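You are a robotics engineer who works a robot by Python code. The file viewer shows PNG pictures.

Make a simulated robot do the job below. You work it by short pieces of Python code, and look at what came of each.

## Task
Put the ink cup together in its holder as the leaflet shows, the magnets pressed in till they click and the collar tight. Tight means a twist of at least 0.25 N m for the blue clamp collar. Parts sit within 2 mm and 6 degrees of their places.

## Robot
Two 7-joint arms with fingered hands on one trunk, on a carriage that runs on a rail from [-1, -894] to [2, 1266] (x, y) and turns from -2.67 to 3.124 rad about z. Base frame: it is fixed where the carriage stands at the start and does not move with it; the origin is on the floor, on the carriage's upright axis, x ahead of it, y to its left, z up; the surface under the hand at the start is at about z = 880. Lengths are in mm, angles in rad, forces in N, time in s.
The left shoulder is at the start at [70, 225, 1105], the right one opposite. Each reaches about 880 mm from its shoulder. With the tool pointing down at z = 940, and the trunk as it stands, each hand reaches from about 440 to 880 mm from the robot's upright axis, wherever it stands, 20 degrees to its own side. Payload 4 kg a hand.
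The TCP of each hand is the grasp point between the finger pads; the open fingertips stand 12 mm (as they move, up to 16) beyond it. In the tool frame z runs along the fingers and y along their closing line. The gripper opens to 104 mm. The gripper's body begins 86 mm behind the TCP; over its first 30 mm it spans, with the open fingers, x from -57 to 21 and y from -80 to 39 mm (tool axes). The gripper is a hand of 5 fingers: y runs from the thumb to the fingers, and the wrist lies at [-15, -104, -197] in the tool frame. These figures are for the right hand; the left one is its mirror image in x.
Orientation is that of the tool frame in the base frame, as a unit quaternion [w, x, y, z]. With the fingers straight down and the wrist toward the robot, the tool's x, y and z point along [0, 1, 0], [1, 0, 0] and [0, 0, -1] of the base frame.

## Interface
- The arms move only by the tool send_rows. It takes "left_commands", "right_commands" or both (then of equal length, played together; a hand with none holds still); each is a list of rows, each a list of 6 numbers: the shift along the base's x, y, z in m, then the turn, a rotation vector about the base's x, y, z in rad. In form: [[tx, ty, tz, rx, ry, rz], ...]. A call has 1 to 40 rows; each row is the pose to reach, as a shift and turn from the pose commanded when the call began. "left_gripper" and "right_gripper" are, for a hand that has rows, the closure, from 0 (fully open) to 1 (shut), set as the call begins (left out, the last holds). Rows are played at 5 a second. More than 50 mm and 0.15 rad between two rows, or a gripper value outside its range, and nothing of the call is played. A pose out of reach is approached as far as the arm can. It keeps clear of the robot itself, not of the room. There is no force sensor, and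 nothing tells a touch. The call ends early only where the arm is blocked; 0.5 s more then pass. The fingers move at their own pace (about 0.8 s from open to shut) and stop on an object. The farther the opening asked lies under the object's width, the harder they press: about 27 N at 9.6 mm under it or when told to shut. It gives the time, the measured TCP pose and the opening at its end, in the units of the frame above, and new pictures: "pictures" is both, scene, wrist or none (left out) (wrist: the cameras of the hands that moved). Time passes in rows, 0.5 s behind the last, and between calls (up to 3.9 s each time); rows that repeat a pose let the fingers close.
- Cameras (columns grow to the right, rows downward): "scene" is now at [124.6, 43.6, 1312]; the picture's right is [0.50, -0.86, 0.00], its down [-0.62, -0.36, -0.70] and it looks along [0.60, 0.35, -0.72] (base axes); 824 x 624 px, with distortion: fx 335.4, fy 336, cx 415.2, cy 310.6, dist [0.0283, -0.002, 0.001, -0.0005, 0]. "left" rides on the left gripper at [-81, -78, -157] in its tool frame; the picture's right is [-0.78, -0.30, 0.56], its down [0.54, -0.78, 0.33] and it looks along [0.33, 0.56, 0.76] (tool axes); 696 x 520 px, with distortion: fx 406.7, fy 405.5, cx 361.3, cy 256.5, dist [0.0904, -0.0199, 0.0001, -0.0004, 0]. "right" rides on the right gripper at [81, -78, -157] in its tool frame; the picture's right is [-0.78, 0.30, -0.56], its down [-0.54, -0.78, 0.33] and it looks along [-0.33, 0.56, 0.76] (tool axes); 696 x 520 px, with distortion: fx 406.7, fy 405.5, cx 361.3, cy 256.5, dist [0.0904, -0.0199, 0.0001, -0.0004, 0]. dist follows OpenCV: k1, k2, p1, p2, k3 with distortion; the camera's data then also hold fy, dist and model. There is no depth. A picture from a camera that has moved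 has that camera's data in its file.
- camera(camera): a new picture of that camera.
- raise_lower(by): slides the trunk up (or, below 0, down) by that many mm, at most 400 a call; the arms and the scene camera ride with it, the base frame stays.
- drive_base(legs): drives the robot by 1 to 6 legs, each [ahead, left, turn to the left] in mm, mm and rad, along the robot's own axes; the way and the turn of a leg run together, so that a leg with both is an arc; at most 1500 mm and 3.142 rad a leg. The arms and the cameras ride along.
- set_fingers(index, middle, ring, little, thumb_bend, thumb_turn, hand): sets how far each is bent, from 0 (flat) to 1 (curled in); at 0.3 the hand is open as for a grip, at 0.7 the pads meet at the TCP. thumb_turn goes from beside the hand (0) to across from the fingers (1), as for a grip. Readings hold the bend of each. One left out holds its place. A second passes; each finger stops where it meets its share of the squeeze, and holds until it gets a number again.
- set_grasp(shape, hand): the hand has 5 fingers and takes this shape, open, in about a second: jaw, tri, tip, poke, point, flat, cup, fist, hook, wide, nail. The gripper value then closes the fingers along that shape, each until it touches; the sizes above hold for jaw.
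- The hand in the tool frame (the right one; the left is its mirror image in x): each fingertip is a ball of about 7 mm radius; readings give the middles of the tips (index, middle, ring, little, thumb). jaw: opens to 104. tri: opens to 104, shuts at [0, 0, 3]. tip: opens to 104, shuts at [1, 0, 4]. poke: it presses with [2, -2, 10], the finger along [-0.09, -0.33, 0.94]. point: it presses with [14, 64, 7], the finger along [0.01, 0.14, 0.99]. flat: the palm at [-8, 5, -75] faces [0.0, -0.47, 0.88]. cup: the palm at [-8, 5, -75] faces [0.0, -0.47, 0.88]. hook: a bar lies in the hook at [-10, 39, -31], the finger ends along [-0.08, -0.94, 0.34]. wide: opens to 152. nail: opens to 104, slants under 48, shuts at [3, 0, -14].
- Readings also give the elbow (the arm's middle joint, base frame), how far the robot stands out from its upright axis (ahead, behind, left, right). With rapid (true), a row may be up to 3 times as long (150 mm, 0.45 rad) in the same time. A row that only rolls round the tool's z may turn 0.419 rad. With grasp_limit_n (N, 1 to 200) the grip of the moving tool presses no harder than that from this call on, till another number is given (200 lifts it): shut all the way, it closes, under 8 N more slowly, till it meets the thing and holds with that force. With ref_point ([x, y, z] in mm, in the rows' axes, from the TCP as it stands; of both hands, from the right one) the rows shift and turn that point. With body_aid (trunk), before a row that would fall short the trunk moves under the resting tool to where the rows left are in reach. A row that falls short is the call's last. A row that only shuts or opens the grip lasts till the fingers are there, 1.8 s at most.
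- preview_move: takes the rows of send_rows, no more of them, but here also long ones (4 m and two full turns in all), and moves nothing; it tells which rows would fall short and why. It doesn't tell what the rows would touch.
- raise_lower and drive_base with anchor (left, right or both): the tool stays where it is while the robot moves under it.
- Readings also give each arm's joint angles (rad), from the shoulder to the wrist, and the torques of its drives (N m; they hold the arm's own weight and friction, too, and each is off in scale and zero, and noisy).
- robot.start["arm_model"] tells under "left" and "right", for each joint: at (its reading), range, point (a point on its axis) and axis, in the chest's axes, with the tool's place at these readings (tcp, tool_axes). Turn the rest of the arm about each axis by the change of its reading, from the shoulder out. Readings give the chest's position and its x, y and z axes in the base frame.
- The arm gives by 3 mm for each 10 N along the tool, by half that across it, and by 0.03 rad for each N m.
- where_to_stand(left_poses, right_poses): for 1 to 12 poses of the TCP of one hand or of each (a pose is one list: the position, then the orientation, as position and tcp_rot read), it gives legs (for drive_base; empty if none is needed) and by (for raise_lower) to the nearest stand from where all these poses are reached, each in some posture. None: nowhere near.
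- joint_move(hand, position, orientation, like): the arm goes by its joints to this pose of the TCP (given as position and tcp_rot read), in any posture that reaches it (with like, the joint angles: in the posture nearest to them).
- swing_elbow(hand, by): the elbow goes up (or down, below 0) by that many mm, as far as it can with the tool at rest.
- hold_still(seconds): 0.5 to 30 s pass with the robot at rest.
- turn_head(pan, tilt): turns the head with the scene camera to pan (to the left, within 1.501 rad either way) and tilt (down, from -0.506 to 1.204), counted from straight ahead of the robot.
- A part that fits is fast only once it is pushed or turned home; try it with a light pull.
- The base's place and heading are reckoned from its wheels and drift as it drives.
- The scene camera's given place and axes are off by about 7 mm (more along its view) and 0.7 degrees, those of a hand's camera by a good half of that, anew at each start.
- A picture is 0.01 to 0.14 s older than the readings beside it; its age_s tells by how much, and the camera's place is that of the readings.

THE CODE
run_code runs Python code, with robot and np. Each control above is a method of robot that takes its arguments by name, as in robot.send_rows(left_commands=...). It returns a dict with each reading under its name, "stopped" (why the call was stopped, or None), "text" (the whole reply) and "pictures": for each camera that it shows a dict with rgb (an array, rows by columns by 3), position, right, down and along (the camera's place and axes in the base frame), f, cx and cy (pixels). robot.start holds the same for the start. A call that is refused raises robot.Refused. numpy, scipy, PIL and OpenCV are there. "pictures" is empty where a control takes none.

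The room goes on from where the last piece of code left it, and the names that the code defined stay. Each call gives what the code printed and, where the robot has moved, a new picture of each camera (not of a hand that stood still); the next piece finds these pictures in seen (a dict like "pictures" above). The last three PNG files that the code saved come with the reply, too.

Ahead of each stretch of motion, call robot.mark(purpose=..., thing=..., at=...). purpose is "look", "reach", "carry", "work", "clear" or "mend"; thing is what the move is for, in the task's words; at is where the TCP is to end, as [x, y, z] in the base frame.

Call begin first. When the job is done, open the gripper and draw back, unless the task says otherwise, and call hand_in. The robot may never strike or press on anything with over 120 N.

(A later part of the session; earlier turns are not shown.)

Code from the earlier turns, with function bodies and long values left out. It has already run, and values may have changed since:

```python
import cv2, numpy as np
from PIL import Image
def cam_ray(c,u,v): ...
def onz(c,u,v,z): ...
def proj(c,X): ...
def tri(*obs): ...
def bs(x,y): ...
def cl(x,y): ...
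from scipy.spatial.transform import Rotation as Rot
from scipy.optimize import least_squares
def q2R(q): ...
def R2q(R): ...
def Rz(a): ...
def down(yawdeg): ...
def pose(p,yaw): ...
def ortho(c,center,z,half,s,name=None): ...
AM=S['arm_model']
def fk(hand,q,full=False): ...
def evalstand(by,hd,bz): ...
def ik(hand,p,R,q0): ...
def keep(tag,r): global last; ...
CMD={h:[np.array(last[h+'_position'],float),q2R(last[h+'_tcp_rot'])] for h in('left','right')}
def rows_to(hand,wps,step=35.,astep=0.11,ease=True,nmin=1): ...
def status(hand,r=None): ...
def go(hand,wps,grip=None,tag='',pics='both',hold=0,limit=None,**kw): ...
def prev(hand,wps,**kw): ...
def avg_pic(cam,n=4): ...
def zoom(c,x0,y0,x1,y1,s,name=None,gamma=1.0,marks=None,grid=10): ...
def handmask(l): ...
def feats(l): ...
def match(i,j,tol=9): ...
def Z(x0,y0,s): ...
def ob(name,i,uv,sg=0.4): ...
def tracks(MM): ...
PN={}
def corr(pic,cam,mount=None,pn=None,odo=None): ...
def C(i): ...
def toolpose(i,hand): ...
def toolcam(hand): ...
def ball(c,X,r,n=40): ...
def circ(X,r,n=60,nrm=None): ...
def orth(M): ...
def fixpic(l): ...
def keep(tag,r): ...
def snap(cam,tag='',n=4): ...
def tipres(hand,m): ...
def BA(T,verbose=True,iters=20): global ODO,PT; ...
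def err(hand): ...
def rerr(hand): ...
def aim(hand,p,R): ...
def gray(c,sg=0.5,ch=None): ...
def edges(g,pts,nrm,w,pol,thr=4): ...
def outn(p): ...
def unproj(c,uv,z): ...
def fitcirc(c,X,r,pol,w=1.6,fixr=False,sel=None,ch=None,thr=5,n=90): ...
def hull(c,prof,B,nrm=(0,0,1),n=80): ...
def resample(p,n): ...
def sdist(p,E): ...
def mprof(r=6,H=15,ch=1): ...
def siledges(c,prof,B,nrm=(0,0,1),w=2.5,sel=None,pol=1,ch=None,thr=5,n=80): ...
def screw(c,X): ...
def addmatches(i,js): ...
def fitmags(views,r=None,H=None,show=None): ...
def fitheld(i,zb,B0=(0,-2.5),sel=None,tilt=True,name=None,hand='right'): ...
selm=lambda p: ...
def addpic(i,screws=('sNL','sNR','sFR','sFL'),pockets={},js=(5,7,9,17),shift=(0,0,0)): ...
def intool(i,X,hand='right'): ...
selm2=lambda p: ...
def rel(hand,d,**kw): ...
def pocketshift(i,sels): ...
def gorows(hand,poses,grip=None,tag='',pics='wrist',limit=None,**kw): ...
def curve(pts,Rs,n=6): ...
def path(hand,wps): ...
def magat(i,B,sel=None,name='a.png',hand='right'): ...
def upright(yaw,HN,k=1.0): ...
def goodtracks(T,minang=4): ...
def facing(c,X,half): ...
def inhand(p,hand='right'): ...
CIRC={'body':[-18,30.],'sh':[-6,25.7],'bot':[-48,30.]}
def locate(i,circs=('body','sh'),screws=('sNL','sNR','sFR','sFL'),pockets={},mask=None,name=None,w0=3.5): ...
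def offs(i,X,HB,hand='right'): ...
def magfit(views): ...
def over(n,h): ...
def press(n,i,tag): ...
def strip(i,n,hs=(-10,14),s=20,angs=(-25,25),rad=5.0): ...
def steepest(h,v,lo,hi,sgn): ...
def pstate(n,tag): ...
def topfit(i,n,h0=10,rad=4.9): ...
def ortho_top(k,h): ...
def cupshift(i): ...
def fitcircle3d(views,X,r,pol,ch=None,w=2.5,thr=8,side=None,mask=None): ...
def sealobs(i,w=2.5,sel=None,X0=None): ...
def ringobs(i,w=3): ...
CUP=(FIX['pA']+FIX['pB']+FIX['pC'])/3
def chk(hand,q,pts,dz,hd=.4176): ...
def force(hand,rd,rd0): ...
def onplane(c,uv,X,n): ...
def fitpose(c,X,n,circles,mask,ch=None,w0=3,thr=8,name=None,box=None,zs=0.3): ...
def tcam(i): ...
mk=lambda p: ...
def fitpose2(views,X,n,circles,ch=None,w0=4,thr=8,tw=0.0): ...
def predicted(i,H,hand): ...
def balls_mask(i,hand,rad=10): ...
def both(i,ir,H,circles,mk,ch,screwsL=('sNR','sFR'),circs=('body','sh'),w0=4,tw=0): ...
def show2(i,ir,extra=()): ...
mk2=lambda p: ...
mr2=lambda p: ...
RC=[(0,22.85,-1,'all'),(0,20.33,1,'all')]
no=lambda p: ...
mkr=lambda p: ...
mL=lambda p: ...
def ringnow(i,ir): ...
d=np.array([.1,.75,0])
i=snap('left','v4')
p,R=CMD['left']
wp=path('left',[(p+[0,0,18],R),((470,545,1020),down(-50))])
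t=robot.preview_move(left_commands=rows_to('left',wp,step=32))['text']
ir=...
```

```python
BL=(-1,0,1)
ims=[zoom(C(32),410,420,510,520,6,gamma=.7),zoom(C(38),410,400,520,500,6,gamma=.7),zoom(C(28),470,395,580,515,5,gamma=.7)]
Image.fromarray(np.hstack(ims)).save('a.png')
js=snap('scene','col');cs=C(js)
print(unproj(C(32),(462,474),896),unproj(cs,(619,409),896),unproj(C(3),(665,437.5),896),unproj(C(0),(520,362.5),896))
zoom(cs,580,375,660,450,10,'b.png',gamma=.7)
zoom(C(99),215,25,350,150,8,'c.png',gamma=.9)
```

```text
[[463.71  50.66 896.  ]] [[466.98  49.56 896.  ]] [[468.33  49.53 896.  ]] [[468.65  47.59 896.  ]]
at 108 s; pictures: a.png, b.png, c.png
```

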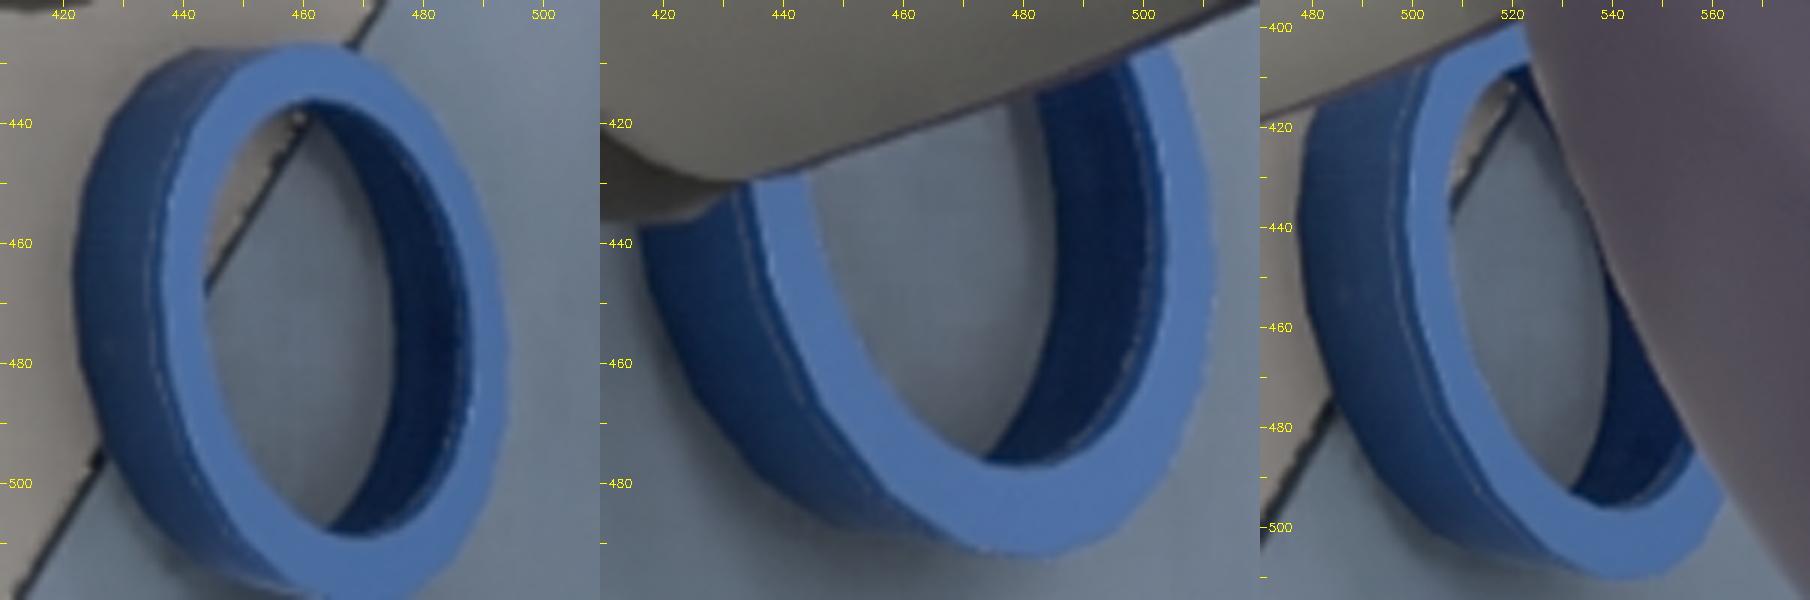

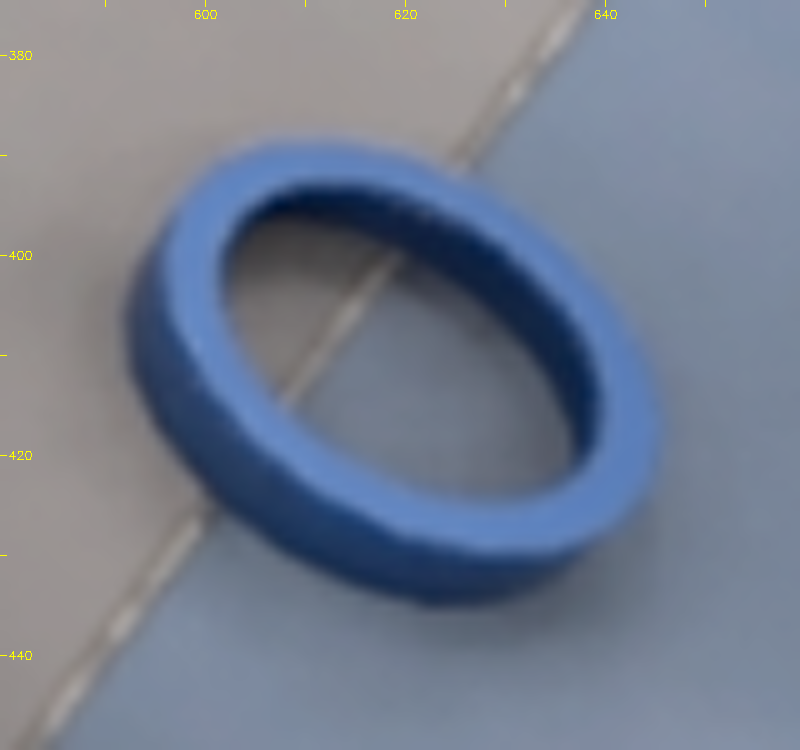

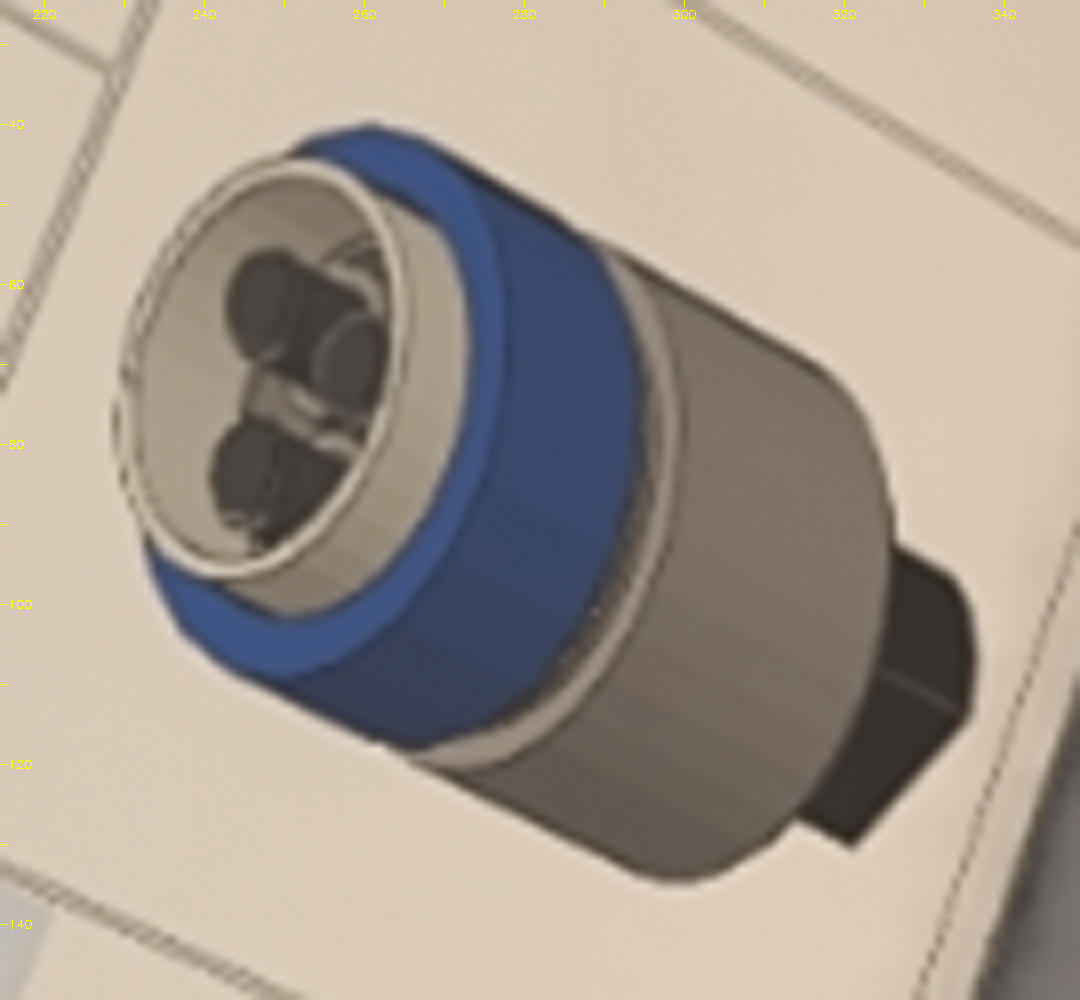

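```python
def mcol(p,i):
    if i==32: return p[:,1]>516
    if i in(38,39,40): return p[:,1]<450-(p[:,0]-417)*.36-5
    if i==28: return (p[:,1]<425-(p[:,0]-470)*.4)|(p[:,0]>518+(p[:,1]-400)*.43)
    return np.zeros(len(p),bool)
vs=(32,38,28,js,0,3)
co=fitcircle3d(vs,(466,50,896.5),30,-1,ch=(0,0,1),w=5,thr=10,mask=mcol)
ci=fitcircle3d(vs,co[:3],23.3,1,ch=(0,0,1),w=3,thr=10,mask=mcol)
cb=fitcircle3d(vs,co[:3]-[0,0,16],co[3],1,ch=(1,0,0),w=3,thr=5,mask=mcol,side=('near',70))
def yawrange(hand,q0,y0,by,hd,dz=0,z=960):
    Rc=Rz(hd);T=Rc.T@(np.array([414.5,355,z])-[0,by,1105+dz]);q=np.array(q0);res=[]
    qs,e=ik(hand,T,Rc.T@down(y0),q)
    for sgn in(-1,1):
        q=qs;y=y0
        while abs(y-y0)<200:
            q2,e=ik(hand,T,Rc.T@down(y+sgn*8),q)
            if e>1.5 or np.abs(q2-q).max()>.6: break
            q=q2;y+=sgn*8
        rg=np.array(AM[hand]['range']);res.append((y,int(np.minimum(q-rg[:,0],rg[:,1]-q).argmin())))
    return res
for by,hd in((0,.297),(0,.42),(0,.6),(120,.297),(200,.297),(200,.5),(250,.1)):
    print(by,hd,'right',yawrange('right',last['right_joint angles'],50,by,hd),'left',yawrange('left',last['left_joint angles'],-20,by,hd))
```

```text
[468.47  48.59 896.11  29.49] {32: 43, 38: 13, 28: 31, 101: 80, 0: 69, 3: 76} 0.25
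[468.5   48.65 896.5   23.16] {32: 90, 38: 20, 28: 46, 101: 90, 0: 90, 3: 90} 0.24
[469.06  48.63 880.12  29.75] {32: 34, 38: 13, 28: 23, 101: 35, 0: 35, 3: 35} 0.19
0 0.297 right [(2, 1), (82, 6)] left [(-140, 1), (100, 1)]
0 0.42 right [(-30, 1), (90, 6)] left [(-100, 0), (60, 1)]
0 0.6 right [(-70, 5), (98, 6)] left [(-44, 1), (12, 1)]
120 0.297 right [(-94, 1), (90, 6)] left [(-116, 1), (28, 1)]
200 0.297 right [(-150, 5), (90, 6)] left [(-84, 1), (-12, 1)]
200 0.5 right [(-150, 5), (90, 6)] left [(-20, 0), (-20, 0)]
250 0.1 right [(-150, 1), (82, 6)] left [(-124, 1), (-4, 1)]
at 108 s; pictures: none, as the robot has not moved
```

```python
COL=np.array([468.5,48.6,896.4])
def prevyaw(hand,pre,yaws,z=962):
    p0,Ra=CMD[hand];poses=pre+[((414.5,355,z),down(y)) for y in yaws]
    rows=[[float(a) for a in np.r_[(np.array(p)-p0)/1000,Rot.from_matrix(R@Ra.T).as_rotvec()]] for p,R in poses]
    t=robot.preview_move(**{hand+'_commands':rows})['text'].split('\n')[0];print(hand,len(pre),list(yaws),'\n   ',t)
prevyaw('left',[((414.5,355,1000),down(-20))],range(-20,-161,-20))
prevyaw('left',[((414.5,355,1000),down(-20))],range(-20,101,20))
prevyaw('right',[((414.5,355,1000),down(60))],range(60,101,5))
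prevyaw('right',[((414.5,355,1000),down(60))],range(80,-61,-10))
```

```text
left 1 [-20, -40, -60, -80, -100, -120, -140, -160] 
    left hand would fall short: row 9 (row 9: joint 1, 2 at its end (1 is at the shoulder); short by 2.0 mm and 0.052 rad; another posture of the arm reaches the last pose; with body_aid the robot looks for a place from which the rows are in reach)
left 1 [-20, 0, 20, 40, 60, 80, 100] 
    every row is in reach
right 1 [60, 65, 70, 75, 80, 85, 90, 95, 100] 
    right hand would fall short: row 9, 10 (row 9: joint 7 at its end (1 is at the shoulder); short by 0.0 mm and 0.07 rad; another posture of the arm reaches the last pose; with body_aid the robot looks for a place from which the rows are in reach)
right 1 [80, 70, 60, 50, 40, 30, 20, 10, 0, -10, -20, -30, -40, -50, -60] 
    right hand would fall short: row 11, 12, 13, 14, 15, 16 (row 11: the arm would meet the robot's body; short by 0.0 mm and 0.157 rad; no clear posture reaches the last pose from here; it does with the tool turned by [0.454, 0.262, 0.0] rad about the base axes; with body_aid the robot looks for a place from which the rows are in reach)
at 108 s; pictures: scene
```

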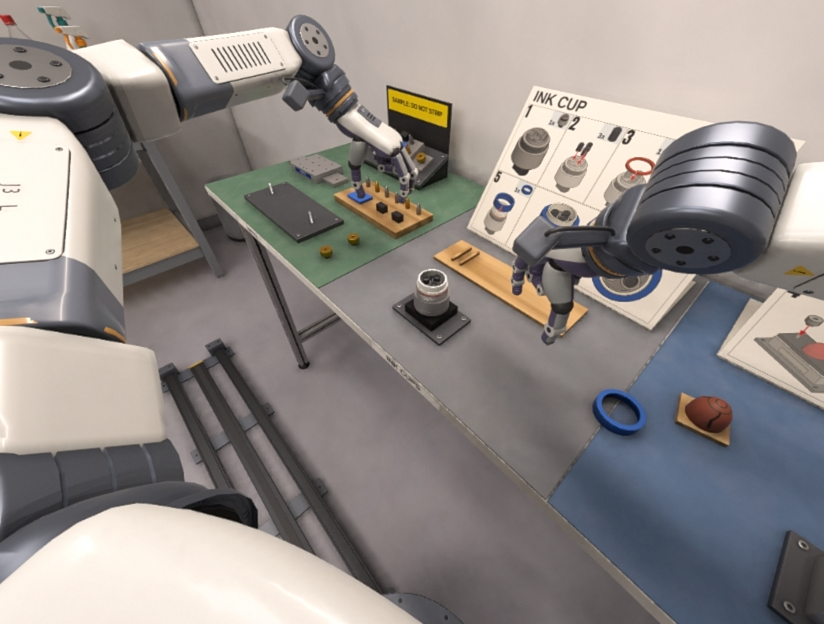

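```python
Rg=down(58);ER=np.array([-.5,-.3,0]);tg=COL-Rg@[0,0.3,-2.5]
robot.mark(purpose='reach',thing='blue clamp collar',at=[float(x) for x in tg])
r=keep('triR',robot.set_grasp(shape='tri',hand='right'))
r=go('right',path('right',[(tg-ER+[-4,12,65],Rg),(tg-ER+[0,0,22],Rg)]),grip=0.24,tag='k1',step=30,pics=None,hold=1);print(r['right_fingertips'])
i=snap('right','k1');print(i);c=C(i);tr=toolcam('right')
zoom(c,255,220,435,470,4,'a.png',gamma=.7,marks=[(ball(tr,np.array(r['right_fingertips'][k]),6.5),(255,255,0)) for k in(0,1,4)]+[(proj(c,circ(COL,rr)),(0,255,0)) for rr in(29.7,23.2)])
```

```text
right t 111.3 pos [469.3  45.5 916. ] err [ 0.46 -3.15  0.1 ] roterr(deg) [ 0.16 -0.28 -0.05] w 77.7 stopped None
[[8.2, 46.8, 3.9], [-9.2, 45.9, 4.1], [-24.6, -7.3, -55.5], [-36.2, -7.9, -62.9], [-0.4, -47.0, 3.0]]
102
at 111 s; pictures: scene, right, a.png
```

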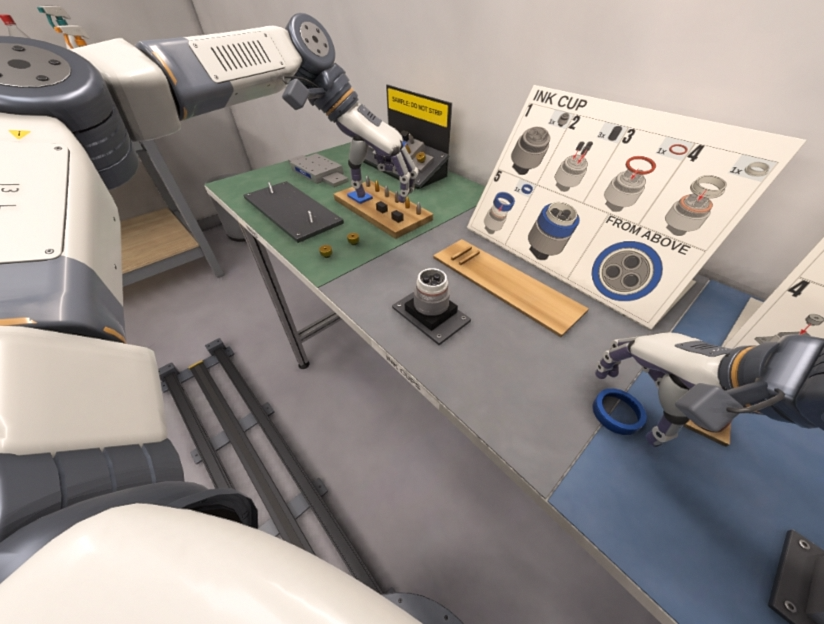

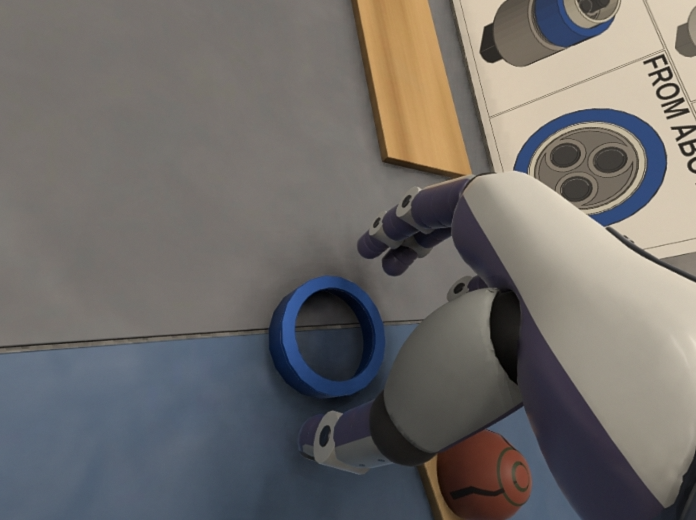

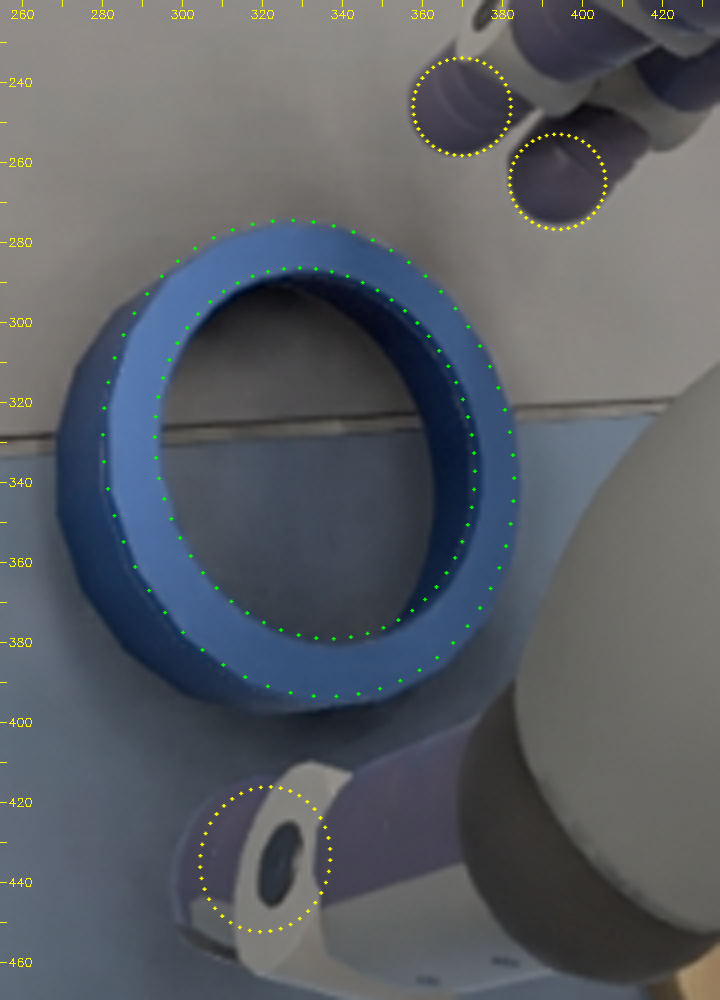

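```python
B_=(0,0,1)
Xo,ro_,e,q=fitcirc(c,COL,29.7,-1,w=4,ch=BL,thr=5);Xi,ri_,e,q2=fitcirc(c,COL,23.2,1,w=4,ch=B_,thr=8);print(Xo,ro_,q,Xi,ri_,q2)
H0=intool(102,Xi);print(H0)
Rn=q2R(last['right_tcp_rot']);d=Rn@(H0-[-0.2,-0.3,-2.5]);print(d);p,R=CMD['right']
r=gorows('right',[(p+d*[.6,.6,.25],R),(p+d*[1,1,.6],R),(p+d*[1,1,.88],R),(p+d,R)],tag='k2',pics=None)
i=snap('right','k2');c=C(i);Xi2,ri_,e,q2=fitcirc(c,Xi,23.2,1,w=4,ch=B_,thr=8);print(intool(i,Xi2),ri_)
r=gorows('right',[tuple(CMD['right'])]*2,grip=1,limit=14,tag='k3',pics=None);print(r['right_fingertips'])
i1=snap('right','k3')
robot.mark(purpose='carry',thing='blue clamp collar',at=[415,355,965])
p,R=CMD['right']
r=go('right',path('right',[(p+[0,0,45],R),((445,190,1000),down(72))]),tag='k4',step=28,pics=None,hold=1)
i2=snap('right','k4');print(i1,i2,r['right_fingertips'])
Image.fromarray(np.hstack([zoom(C(k),270,235,435,435,5,gamma=.7) for k in(i1,i2)])).save('a.png')
```

```text
[469.28  47.91 896.4 ] 29.89195641177715 0.09693245659257244 [469.29  47.94 896.4 ] 23.42895347681996 0.050311545065918395
[ 1.33  1.99 19.61]
[  0.03   2.81 -22.1 ]
right t 112.4 pos [468.5  51.9 894. ] err [-0.37  0.44  0.2 ] roterr(deg) [ 0.19 -0.17 -0.05] w 77.7 stopped None
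[-1.34 -0.6  -2.4 ] 23.47764856087083
right t 114.3 pos [468.4  51.8 894.2] err [-0.47  0.34  0.4 ] roterr(deg) [ 0.05 -0.25 -0.05] w 51.5 stopped None
[[9.0, 32.6, 4.3], [-9.4, 33.3, 3.5], [-25.0, -7.6, -61.1], [-35.7, -8.2, -67.5], [-0.2, -33.7, 2.9]]
right t 116.5 pos [443.8 191.2 999.8] err [-1.2  1.2 -0.2] roterr(deg) [-0.02 -0.11 -0.17] w 51.1 stopped None
104 105 [[9.0, 32.6, 4.3], [-9.4, 33.3, 3.5], [-25.2, -5.1, -64.9], [-36.5, -5.6, -69.9], [-0.2, -33.7, 2.9]]
at 117 s; pictures: scene, right, a.png
```

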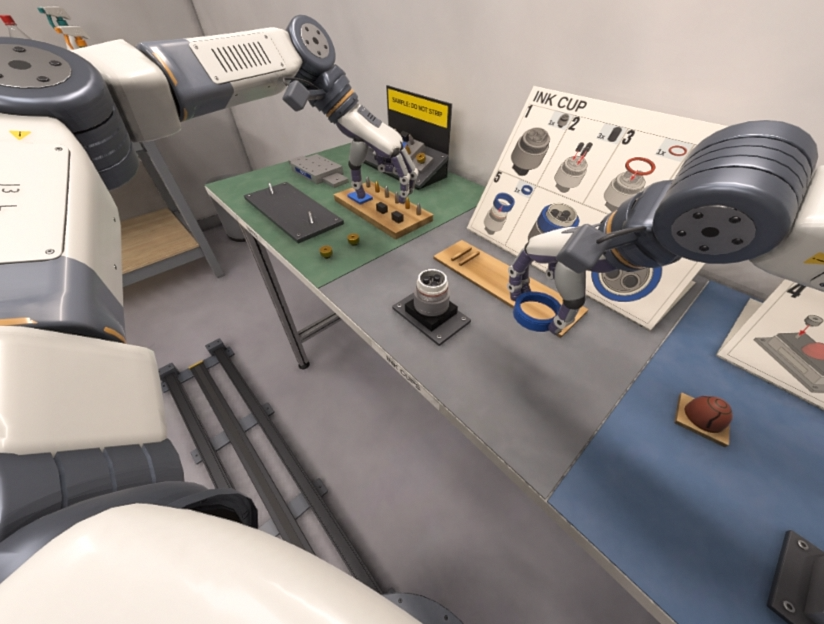

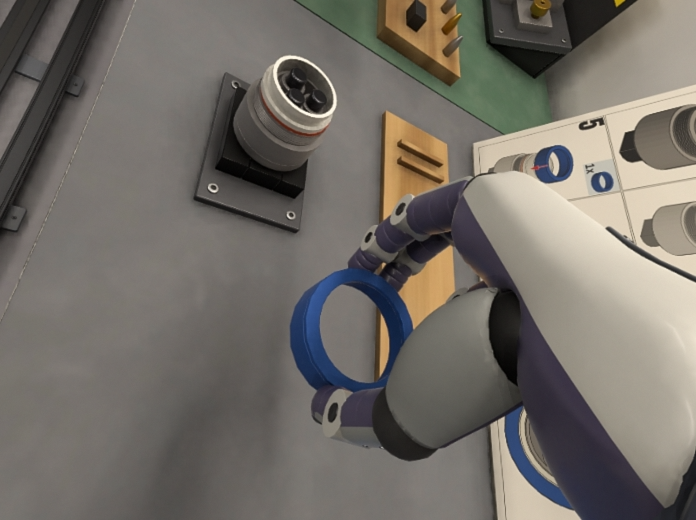

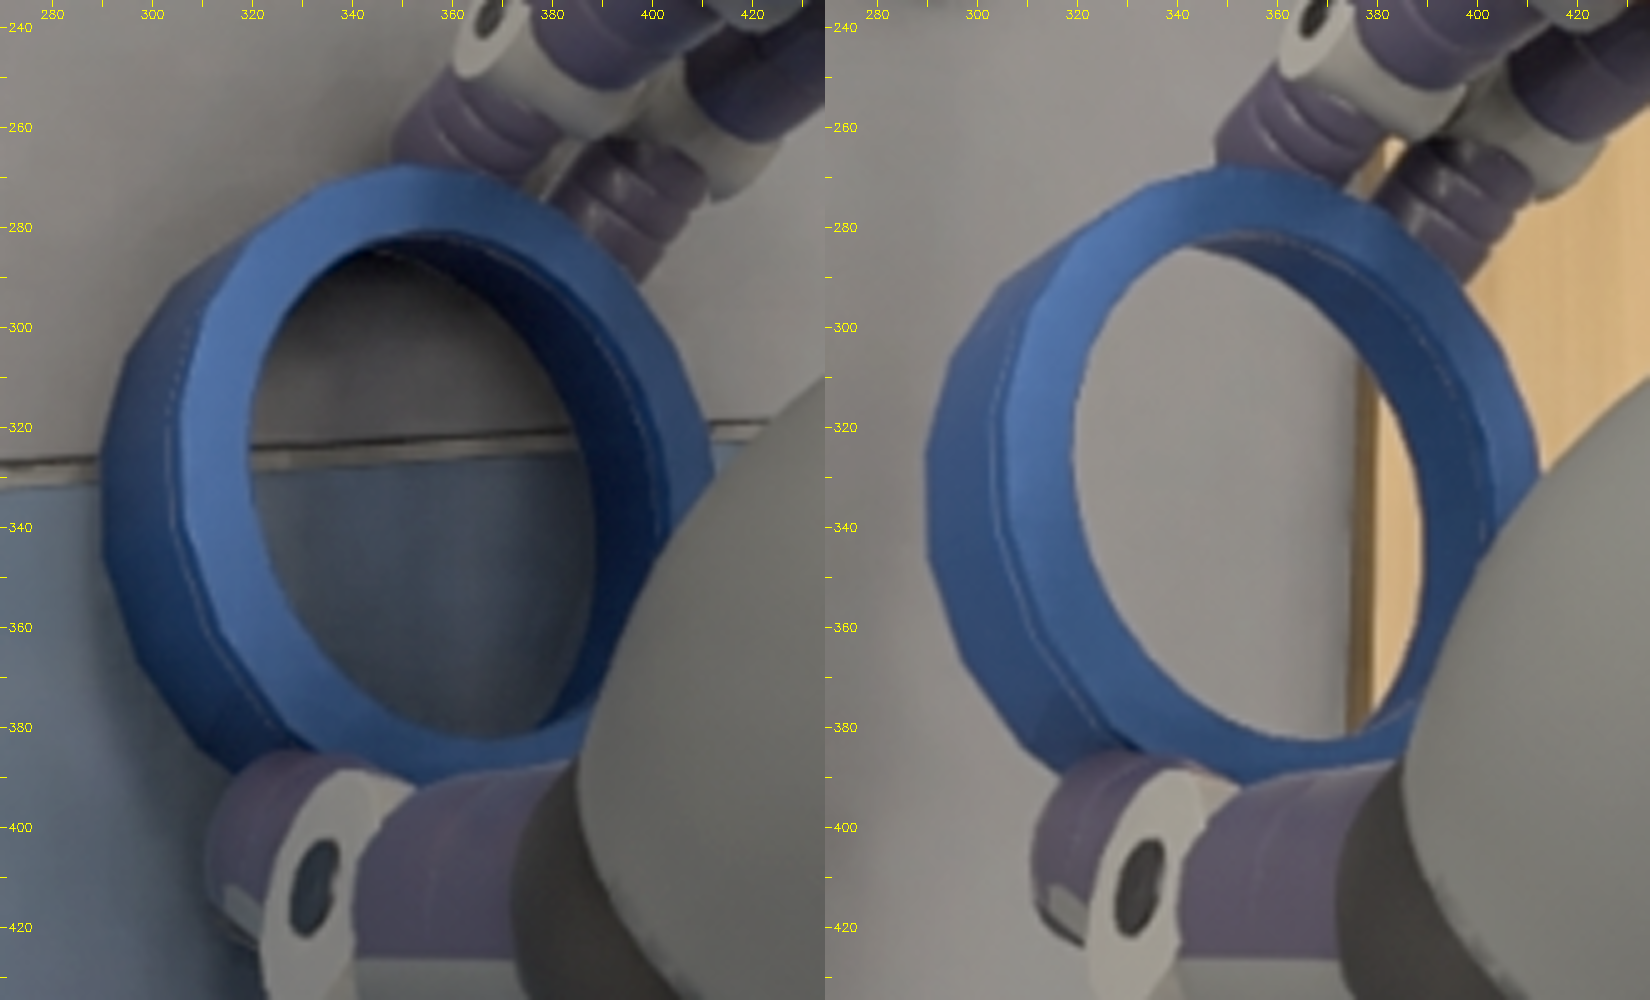

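```python
mkc=lambda p:((p[:,1]>378)&(p[:,0]>312)&(np.hypot(p[:,0]-361,p[:,1]-331)>53))|(p[:,0]>414-(p[:,1]-322)*.52)
CC_=[(0,23.42,1,'all'),(0,29.87,-1,'near')]
HC,HCn=fitpose(tcam(104),np.array([-1,-.6,-2.3]),np.array([0,0,-1.]),CC_,mkc,ch=B_,zs=.1)
t_=tcam(105);g_=gray(t_,ch=(1,0,0))
for h in(-15.5,-16,-16.5):
    for rr,pol,side in((29.87,1,1),(26.3,-1,-1)):
        Q=circ(HC+h*HCn,rr,120,HCn);pp=proj(t_,Q);e,ok=edges(g_,pp,outn(pp),3,pol,8);dv=t_['position']-HC;cs_=(Q-HC-h*HCn)[:,:2]@dv[:2]/np.linalg.norm(dv[:2])/rr;ok&=(cs_*side>.5)&~mkc(pp)
        print(h,side,np.median(np.linalg.norm(onplane(t_,e[ok],HC+h*HCn,HCn)-HC-h*HCn,axis=1)),end=' | ')
print()
ir=105;cr_=locate(ir,circs=('body',),mask=no);print('white top',fitpose2([(cr_,no),(C(99),no)],CUP+[0,0,11.2],[0,0,1],RC,thr=5,w0=2.5)[0]-CUP)
Rg=upright(84,HCn,1);ER=np.array([-1.,1.5,0]);tg=CUP+[-.3,0,11.2+16+5]-Rg@HC
wp=path('right',[(tg-ER+[5,-35,10],Rg),(tg-ER+[0,0,8],Rg),(tg-ER,Rg)])
t=robot.preview_move(right_commands=rows_to('right',wp+[(tg-ER-[0,0,30],Rg)],step=25))['text'];print(t)
if t.startswith('every') and np.degrees(np.arccos(abs(HCn[2])))<4:
    r=go('right',wp,tag='m1',step=24,pics=None,hold=1)
    i=snap('right','m1');il=snap('left','m1');print(i,il)
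    Image.fromarray(np.hstack([zoom(C(i),215,250,425,430,5,gamma=.7),zoom(C(il),510,0,690,150,6,gamma=.7)])).save('a.png')
```

```text
pose [-0.95 -0.04 -2.46] tilt [0.06 0.27] [103, 36] 0.066
-15.5 1 30.08794037518717 | -15.5 -1 26.162591106167742 | -16 1 29.916046636208698 | -16 -1 26.506989624683502 | -16.5 1 29.684194864180338 | -16.5 -1 26.92206077538557 | 
loc 105 [-0.76 -0.98  1.57] [-0.18  0.09  0.01] screws 3 edges [48] res 0.16
rel. to cup [-0.43 -0.1  11.12] tilt [0.15 0.15] [120, 120, 119, 120] 0.066
white top [-0.43 -0.1  11.12]
every row is in reach
right fingertips at the last pose, as now bent (base frame): [[408.0, 387.0, 953.0], [426.0, 385.0, 953.0], [438.0, 345.0, 1021.0], [450.0, 343.0, 1026.0], [410.0, 319.0, 953.0]]
right t 118.9 pos [413.7 352.5 987.2] err [-0.58 -1.3   0.88] roterr(deg) [-0.05 -0.16 -0.07] w 51.1 stopped None
106 107
at 119 s; pictures: scene, right
```

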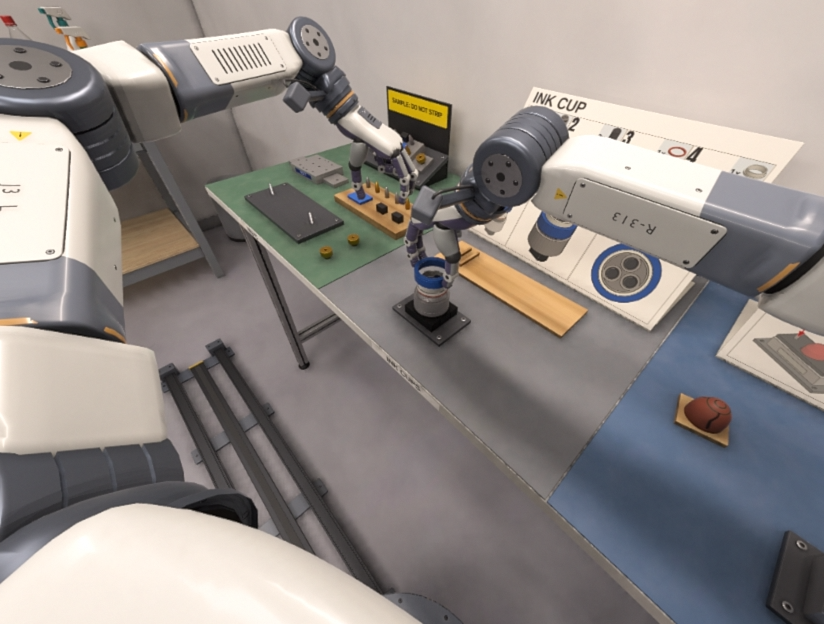

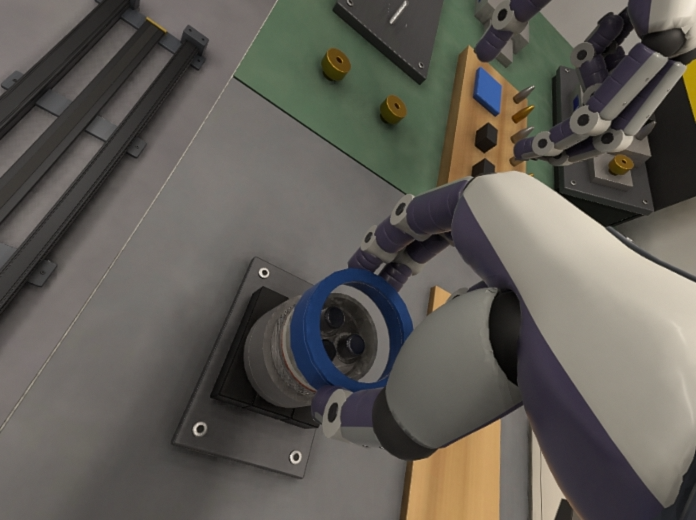

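```python
def colnow(i,il=None,show=True,maskR=None):
    cr_=locate(i,circs=('body',),screws=('sNL','sNR','sFR'),mask=maskR or (lambda p:(p[:,0]>308)|((p[:,0]>286)&(p[:,1]<385))))
    Hc,Hn=fitpose(tcam(i),HC,HCn,[(0,23.42,1,'far'),(0,29.87,-1,'near'),(0,23.42,0,'near')],mkc,ch=B_,zs=.3,w0=2)
    X=predicted(i,Hc,'right');n=predicted(i,Hc+Hn,'right')-X
    print('top',X-CUP,'tilt',np.degrees(n[:2]),'bottom',X-16*n-CUP)
    ims=[zoom(cr_,225,255,425,425,5,gamma=.65,marks=[(proj(cr_,circ(CUP+[0,0,-18],30,40)),(255,255,0))])]
    if il is not None:
        PN[il]=PN[99].copy();cl_=C(il);ims.append(zoom(cl_,520,0,690,170,5,gamma=.7,marks=[(proj(cl_,circ(X-16*n,29.87,40,n)),(0,255,0)),(proj(cl_,circ(CUP+[0,0,-18],30,40)),(255,255,0))]))
    if show: Image.fromarray(np.hstack(ims)).save('a.png')
    return X,n
X,n=colnow(106,107)
```

```text
loc 106 [-0.56  1.62 -0.32] [-0.28  0.28 -0.06] screws 3 edges [28] res 0.23
pose [-0.62 -0.32 -3.17] tilt [-0.27  0.71] [27, 15, 44] 0.081
top [-0.8  -1.41 33.48] tilt [0.48 0.77] bottom [-0.93 -1.63 17.48]
at 119 s; pictures: a.png
```

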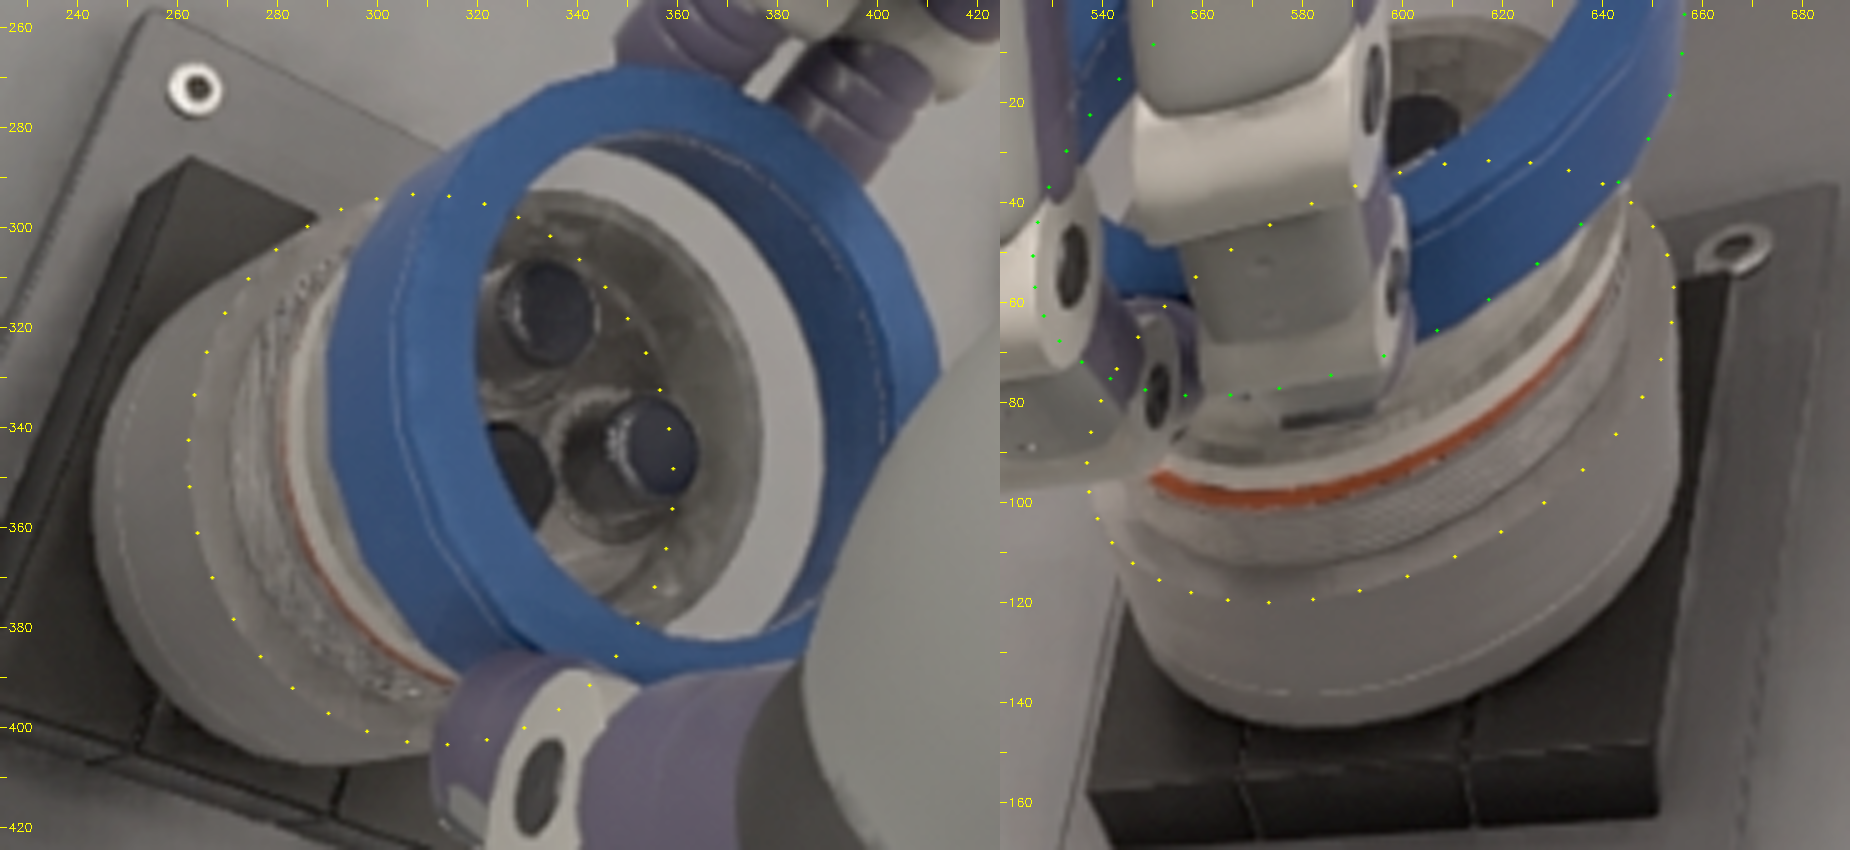

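```python
def cupedges(i,mask):
    c=C(i);out=[]
    for k in('bot','body'):
        dz,rr=CIRC[k];pp=proj(c,circ(CUP+[0,0,dz],rr,120));e,ok=edges(gray(c),pp,outn(pp),2.5,-1,4);ok&=facing(c,CUP,65)(pp,np.arange(120)*3.)&~mask(pp);out.append((c,dz,rr,e[ok]))
    return out
E=[]
for i,m in((99,no),(100,lambda p:p[:,1]<92),(105,no),(106,lambda p:p[:,0]>300)):
    PN.pop(i,None);locate(i,circs=(),mask=no if i!=106 else (lambda p:p[:,0]>308));Ei=cupedges(i,m);E+=Ei
    s=least_squares(lambda v:np.concatenate([np.linalg.norm(unproj(c,e,CUP[2]+dz)[:,:2]-v,axis=1)-rr for c,dz,rr,e in Ei]),CUP[:2],loss='cauchy',f_scale=.15);print(i,s.x-CUP[:2])
s=least_squares(lambda v:np.concatenate([np.linalg.norm(unproj(c,e,CUP[2]+dz+v[2])[:,:2]-v[:2],axis=1)-rr for c,dz,rr,e in E]),np.r_[CUP[:2],0],loss='cauchy',f_scale=.15);print(s.x-np.r_[CUP[:2],0])
CUP0=CUP.copy();CUP=np.r_[s.x[:2],CUP[2]]
for i in(99,100,105): locate(i,circs=('body','bot'),mask=no if i!=100 else (lambda p:p[:,1]<92))
print(fitpose2([(C(k),no) for k in(99,100,105)],CUP+[0,0,11.2],[0,0,1],RC,thr=5,w0=2.5)[0]-CUP)
mR=lambda p:(p[:,0]>308)|((p[:,0]>286)&(p[:,1]<385))
def colnow(i,il=None,show=True,maskR=None):
    cr_=locate(i,circs=('body','bot'),screws=('sNL','sNR','sFR','sFL'),mask=maskR or mR)
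    X=predicted(i,HC,'right');n=predicted(i,HC+HCn,'right')-X
    print('top',X-CUP,'tilt',np.degrees(n[:2]),'bottom',X-16*n-CUP)
    ims=[zoom(cr_,225,255,425,425,5,gamma=.65,marks=[(proj(cr_,circ(CUP+[0,0,-18],30,40)),(255,255,0)),(proj(cr_,circ(X,23.42,40,n)),(0,255,0))])]
    if il is not None:
        PN[il]=PN[99].copy();cl_=C(il);ims.append(zoom(cl_,520,0,690,170,5,gamma=.7,marks=[(proj(cl_,circ(X-16*n,29.87,40,n)),(0,255,0)),(proj(cl_,circ(CUP+[0,0,-18],30,40)),(255,255,0))]))
    if show: Image.fromarray(np.hstack(ims)).save('a.png')
    return X,n
X,n=colnow(106,107)
```

```text
loc 99 [-0.62  0.74 -0.11] [-0.06  0.08  0.05] screws 3 edges [] res 0.2
99 [-0.15 -0.68]
loc 100 [-0.04 -0.52 -0.18] [ 0.02  0.   -0.1 ] screws 3 edges [] res 0.1
100 [-0.14 -0.44]
loc 105 [-0.69 -1.25  0.52] [0.05 0.04 0.04] screws 3 edges [] res 0.16
105 [-0.08 -0.47]
loc 106 [-1.    1.17 -0.53] [-0.01 -0.   -0.02] screws 3 edges [] res 0.17
106 [-0.27 -0.58]
[-0.23 -0.59  0.17]
loc 99 [-0.64  0.71 -0.19] [-0.04  0.07  0.04] screws 3 edges [41, 50] res 0.15
loc 100 [ 0.17 -0.24 -0.47] [-0.06  0.02 -0.07] screws 2 edges [48, 50] res 0.15
loc 105 [-0.8  -1.23  0.41] [ 0.04 -0.    0.03] screws 3 edges [48, 50] res 0.16
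rel. to cup [-0.43 -0.2  11.04] tilt [0.11 0.14] [119, 120, 119, 120, 120, 120] 0.065
[-0.43 -0.2  11.04]
loc 106 [-0.88  1.16 -0.75] [ 0.03  0.   -0.02] screws 3 edges [28, 50] res 0.12
top [-0.54 -1.05 32.33] tilt [-0.17  0.05] bottom [-0.49 -1.06 16.33]
at 119 s; pictures: a.png
```

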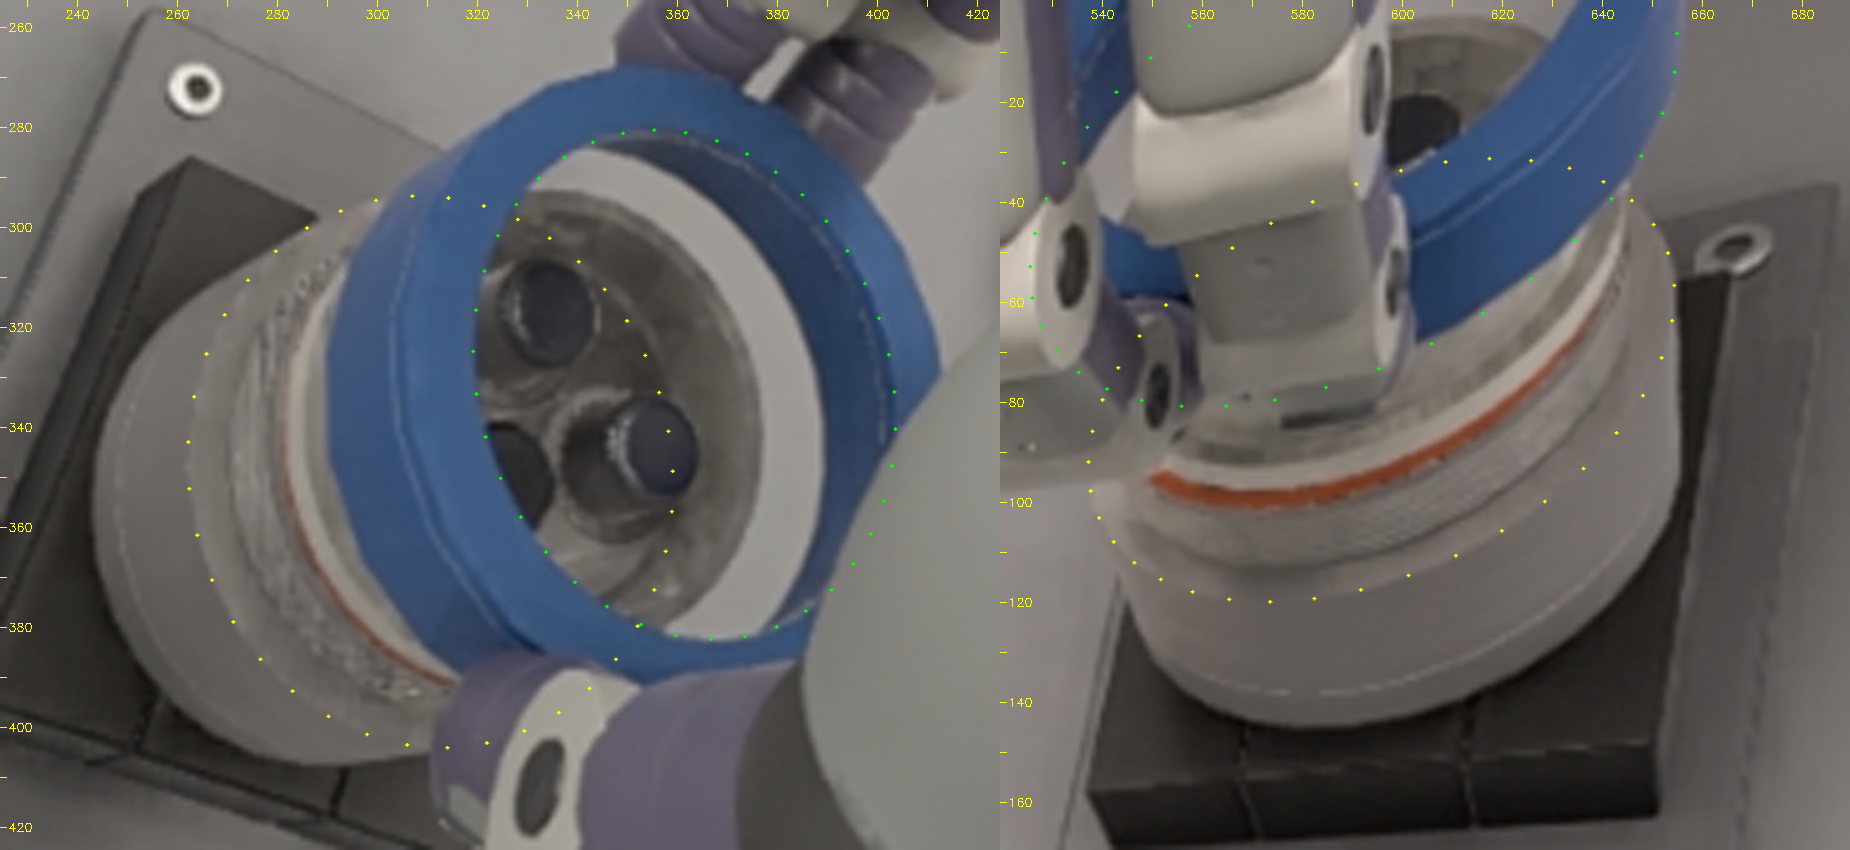

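```python
d=np.array([.25,.95,-14.2]);p,R=CMD['right']
r=gorows('right',[(p+d*[.8,.8,.25],R),(p+d*[1,1,.55],R),(p+d*[1,1,.85],R),(p+d,R)],tag='m2',pics=None);rdc0=dict(last)
i=snap('right','m2');il=snap('left','m2');print(i,il);X,n=colnow(i,il)
```

```text
right t 120.0 pos [414.3 354.3 971.1] err [-0.23 -0.45 -1.02] roterr(deg) [-0.05 -0.16 -0.07] w 51.1 stopped None
108 109
loc 108 [-0.58  0.12  0.61] [ 0.01  0.07 -0.06] screws 2 edges [23, 50] res 0.14
top [ 0.37 -0.29 17.6 ] tilt [-0.12  0.05] bottom [ 0.4 -0.3  1.6]
at 120 s; pictures: scene, right, a.png
```

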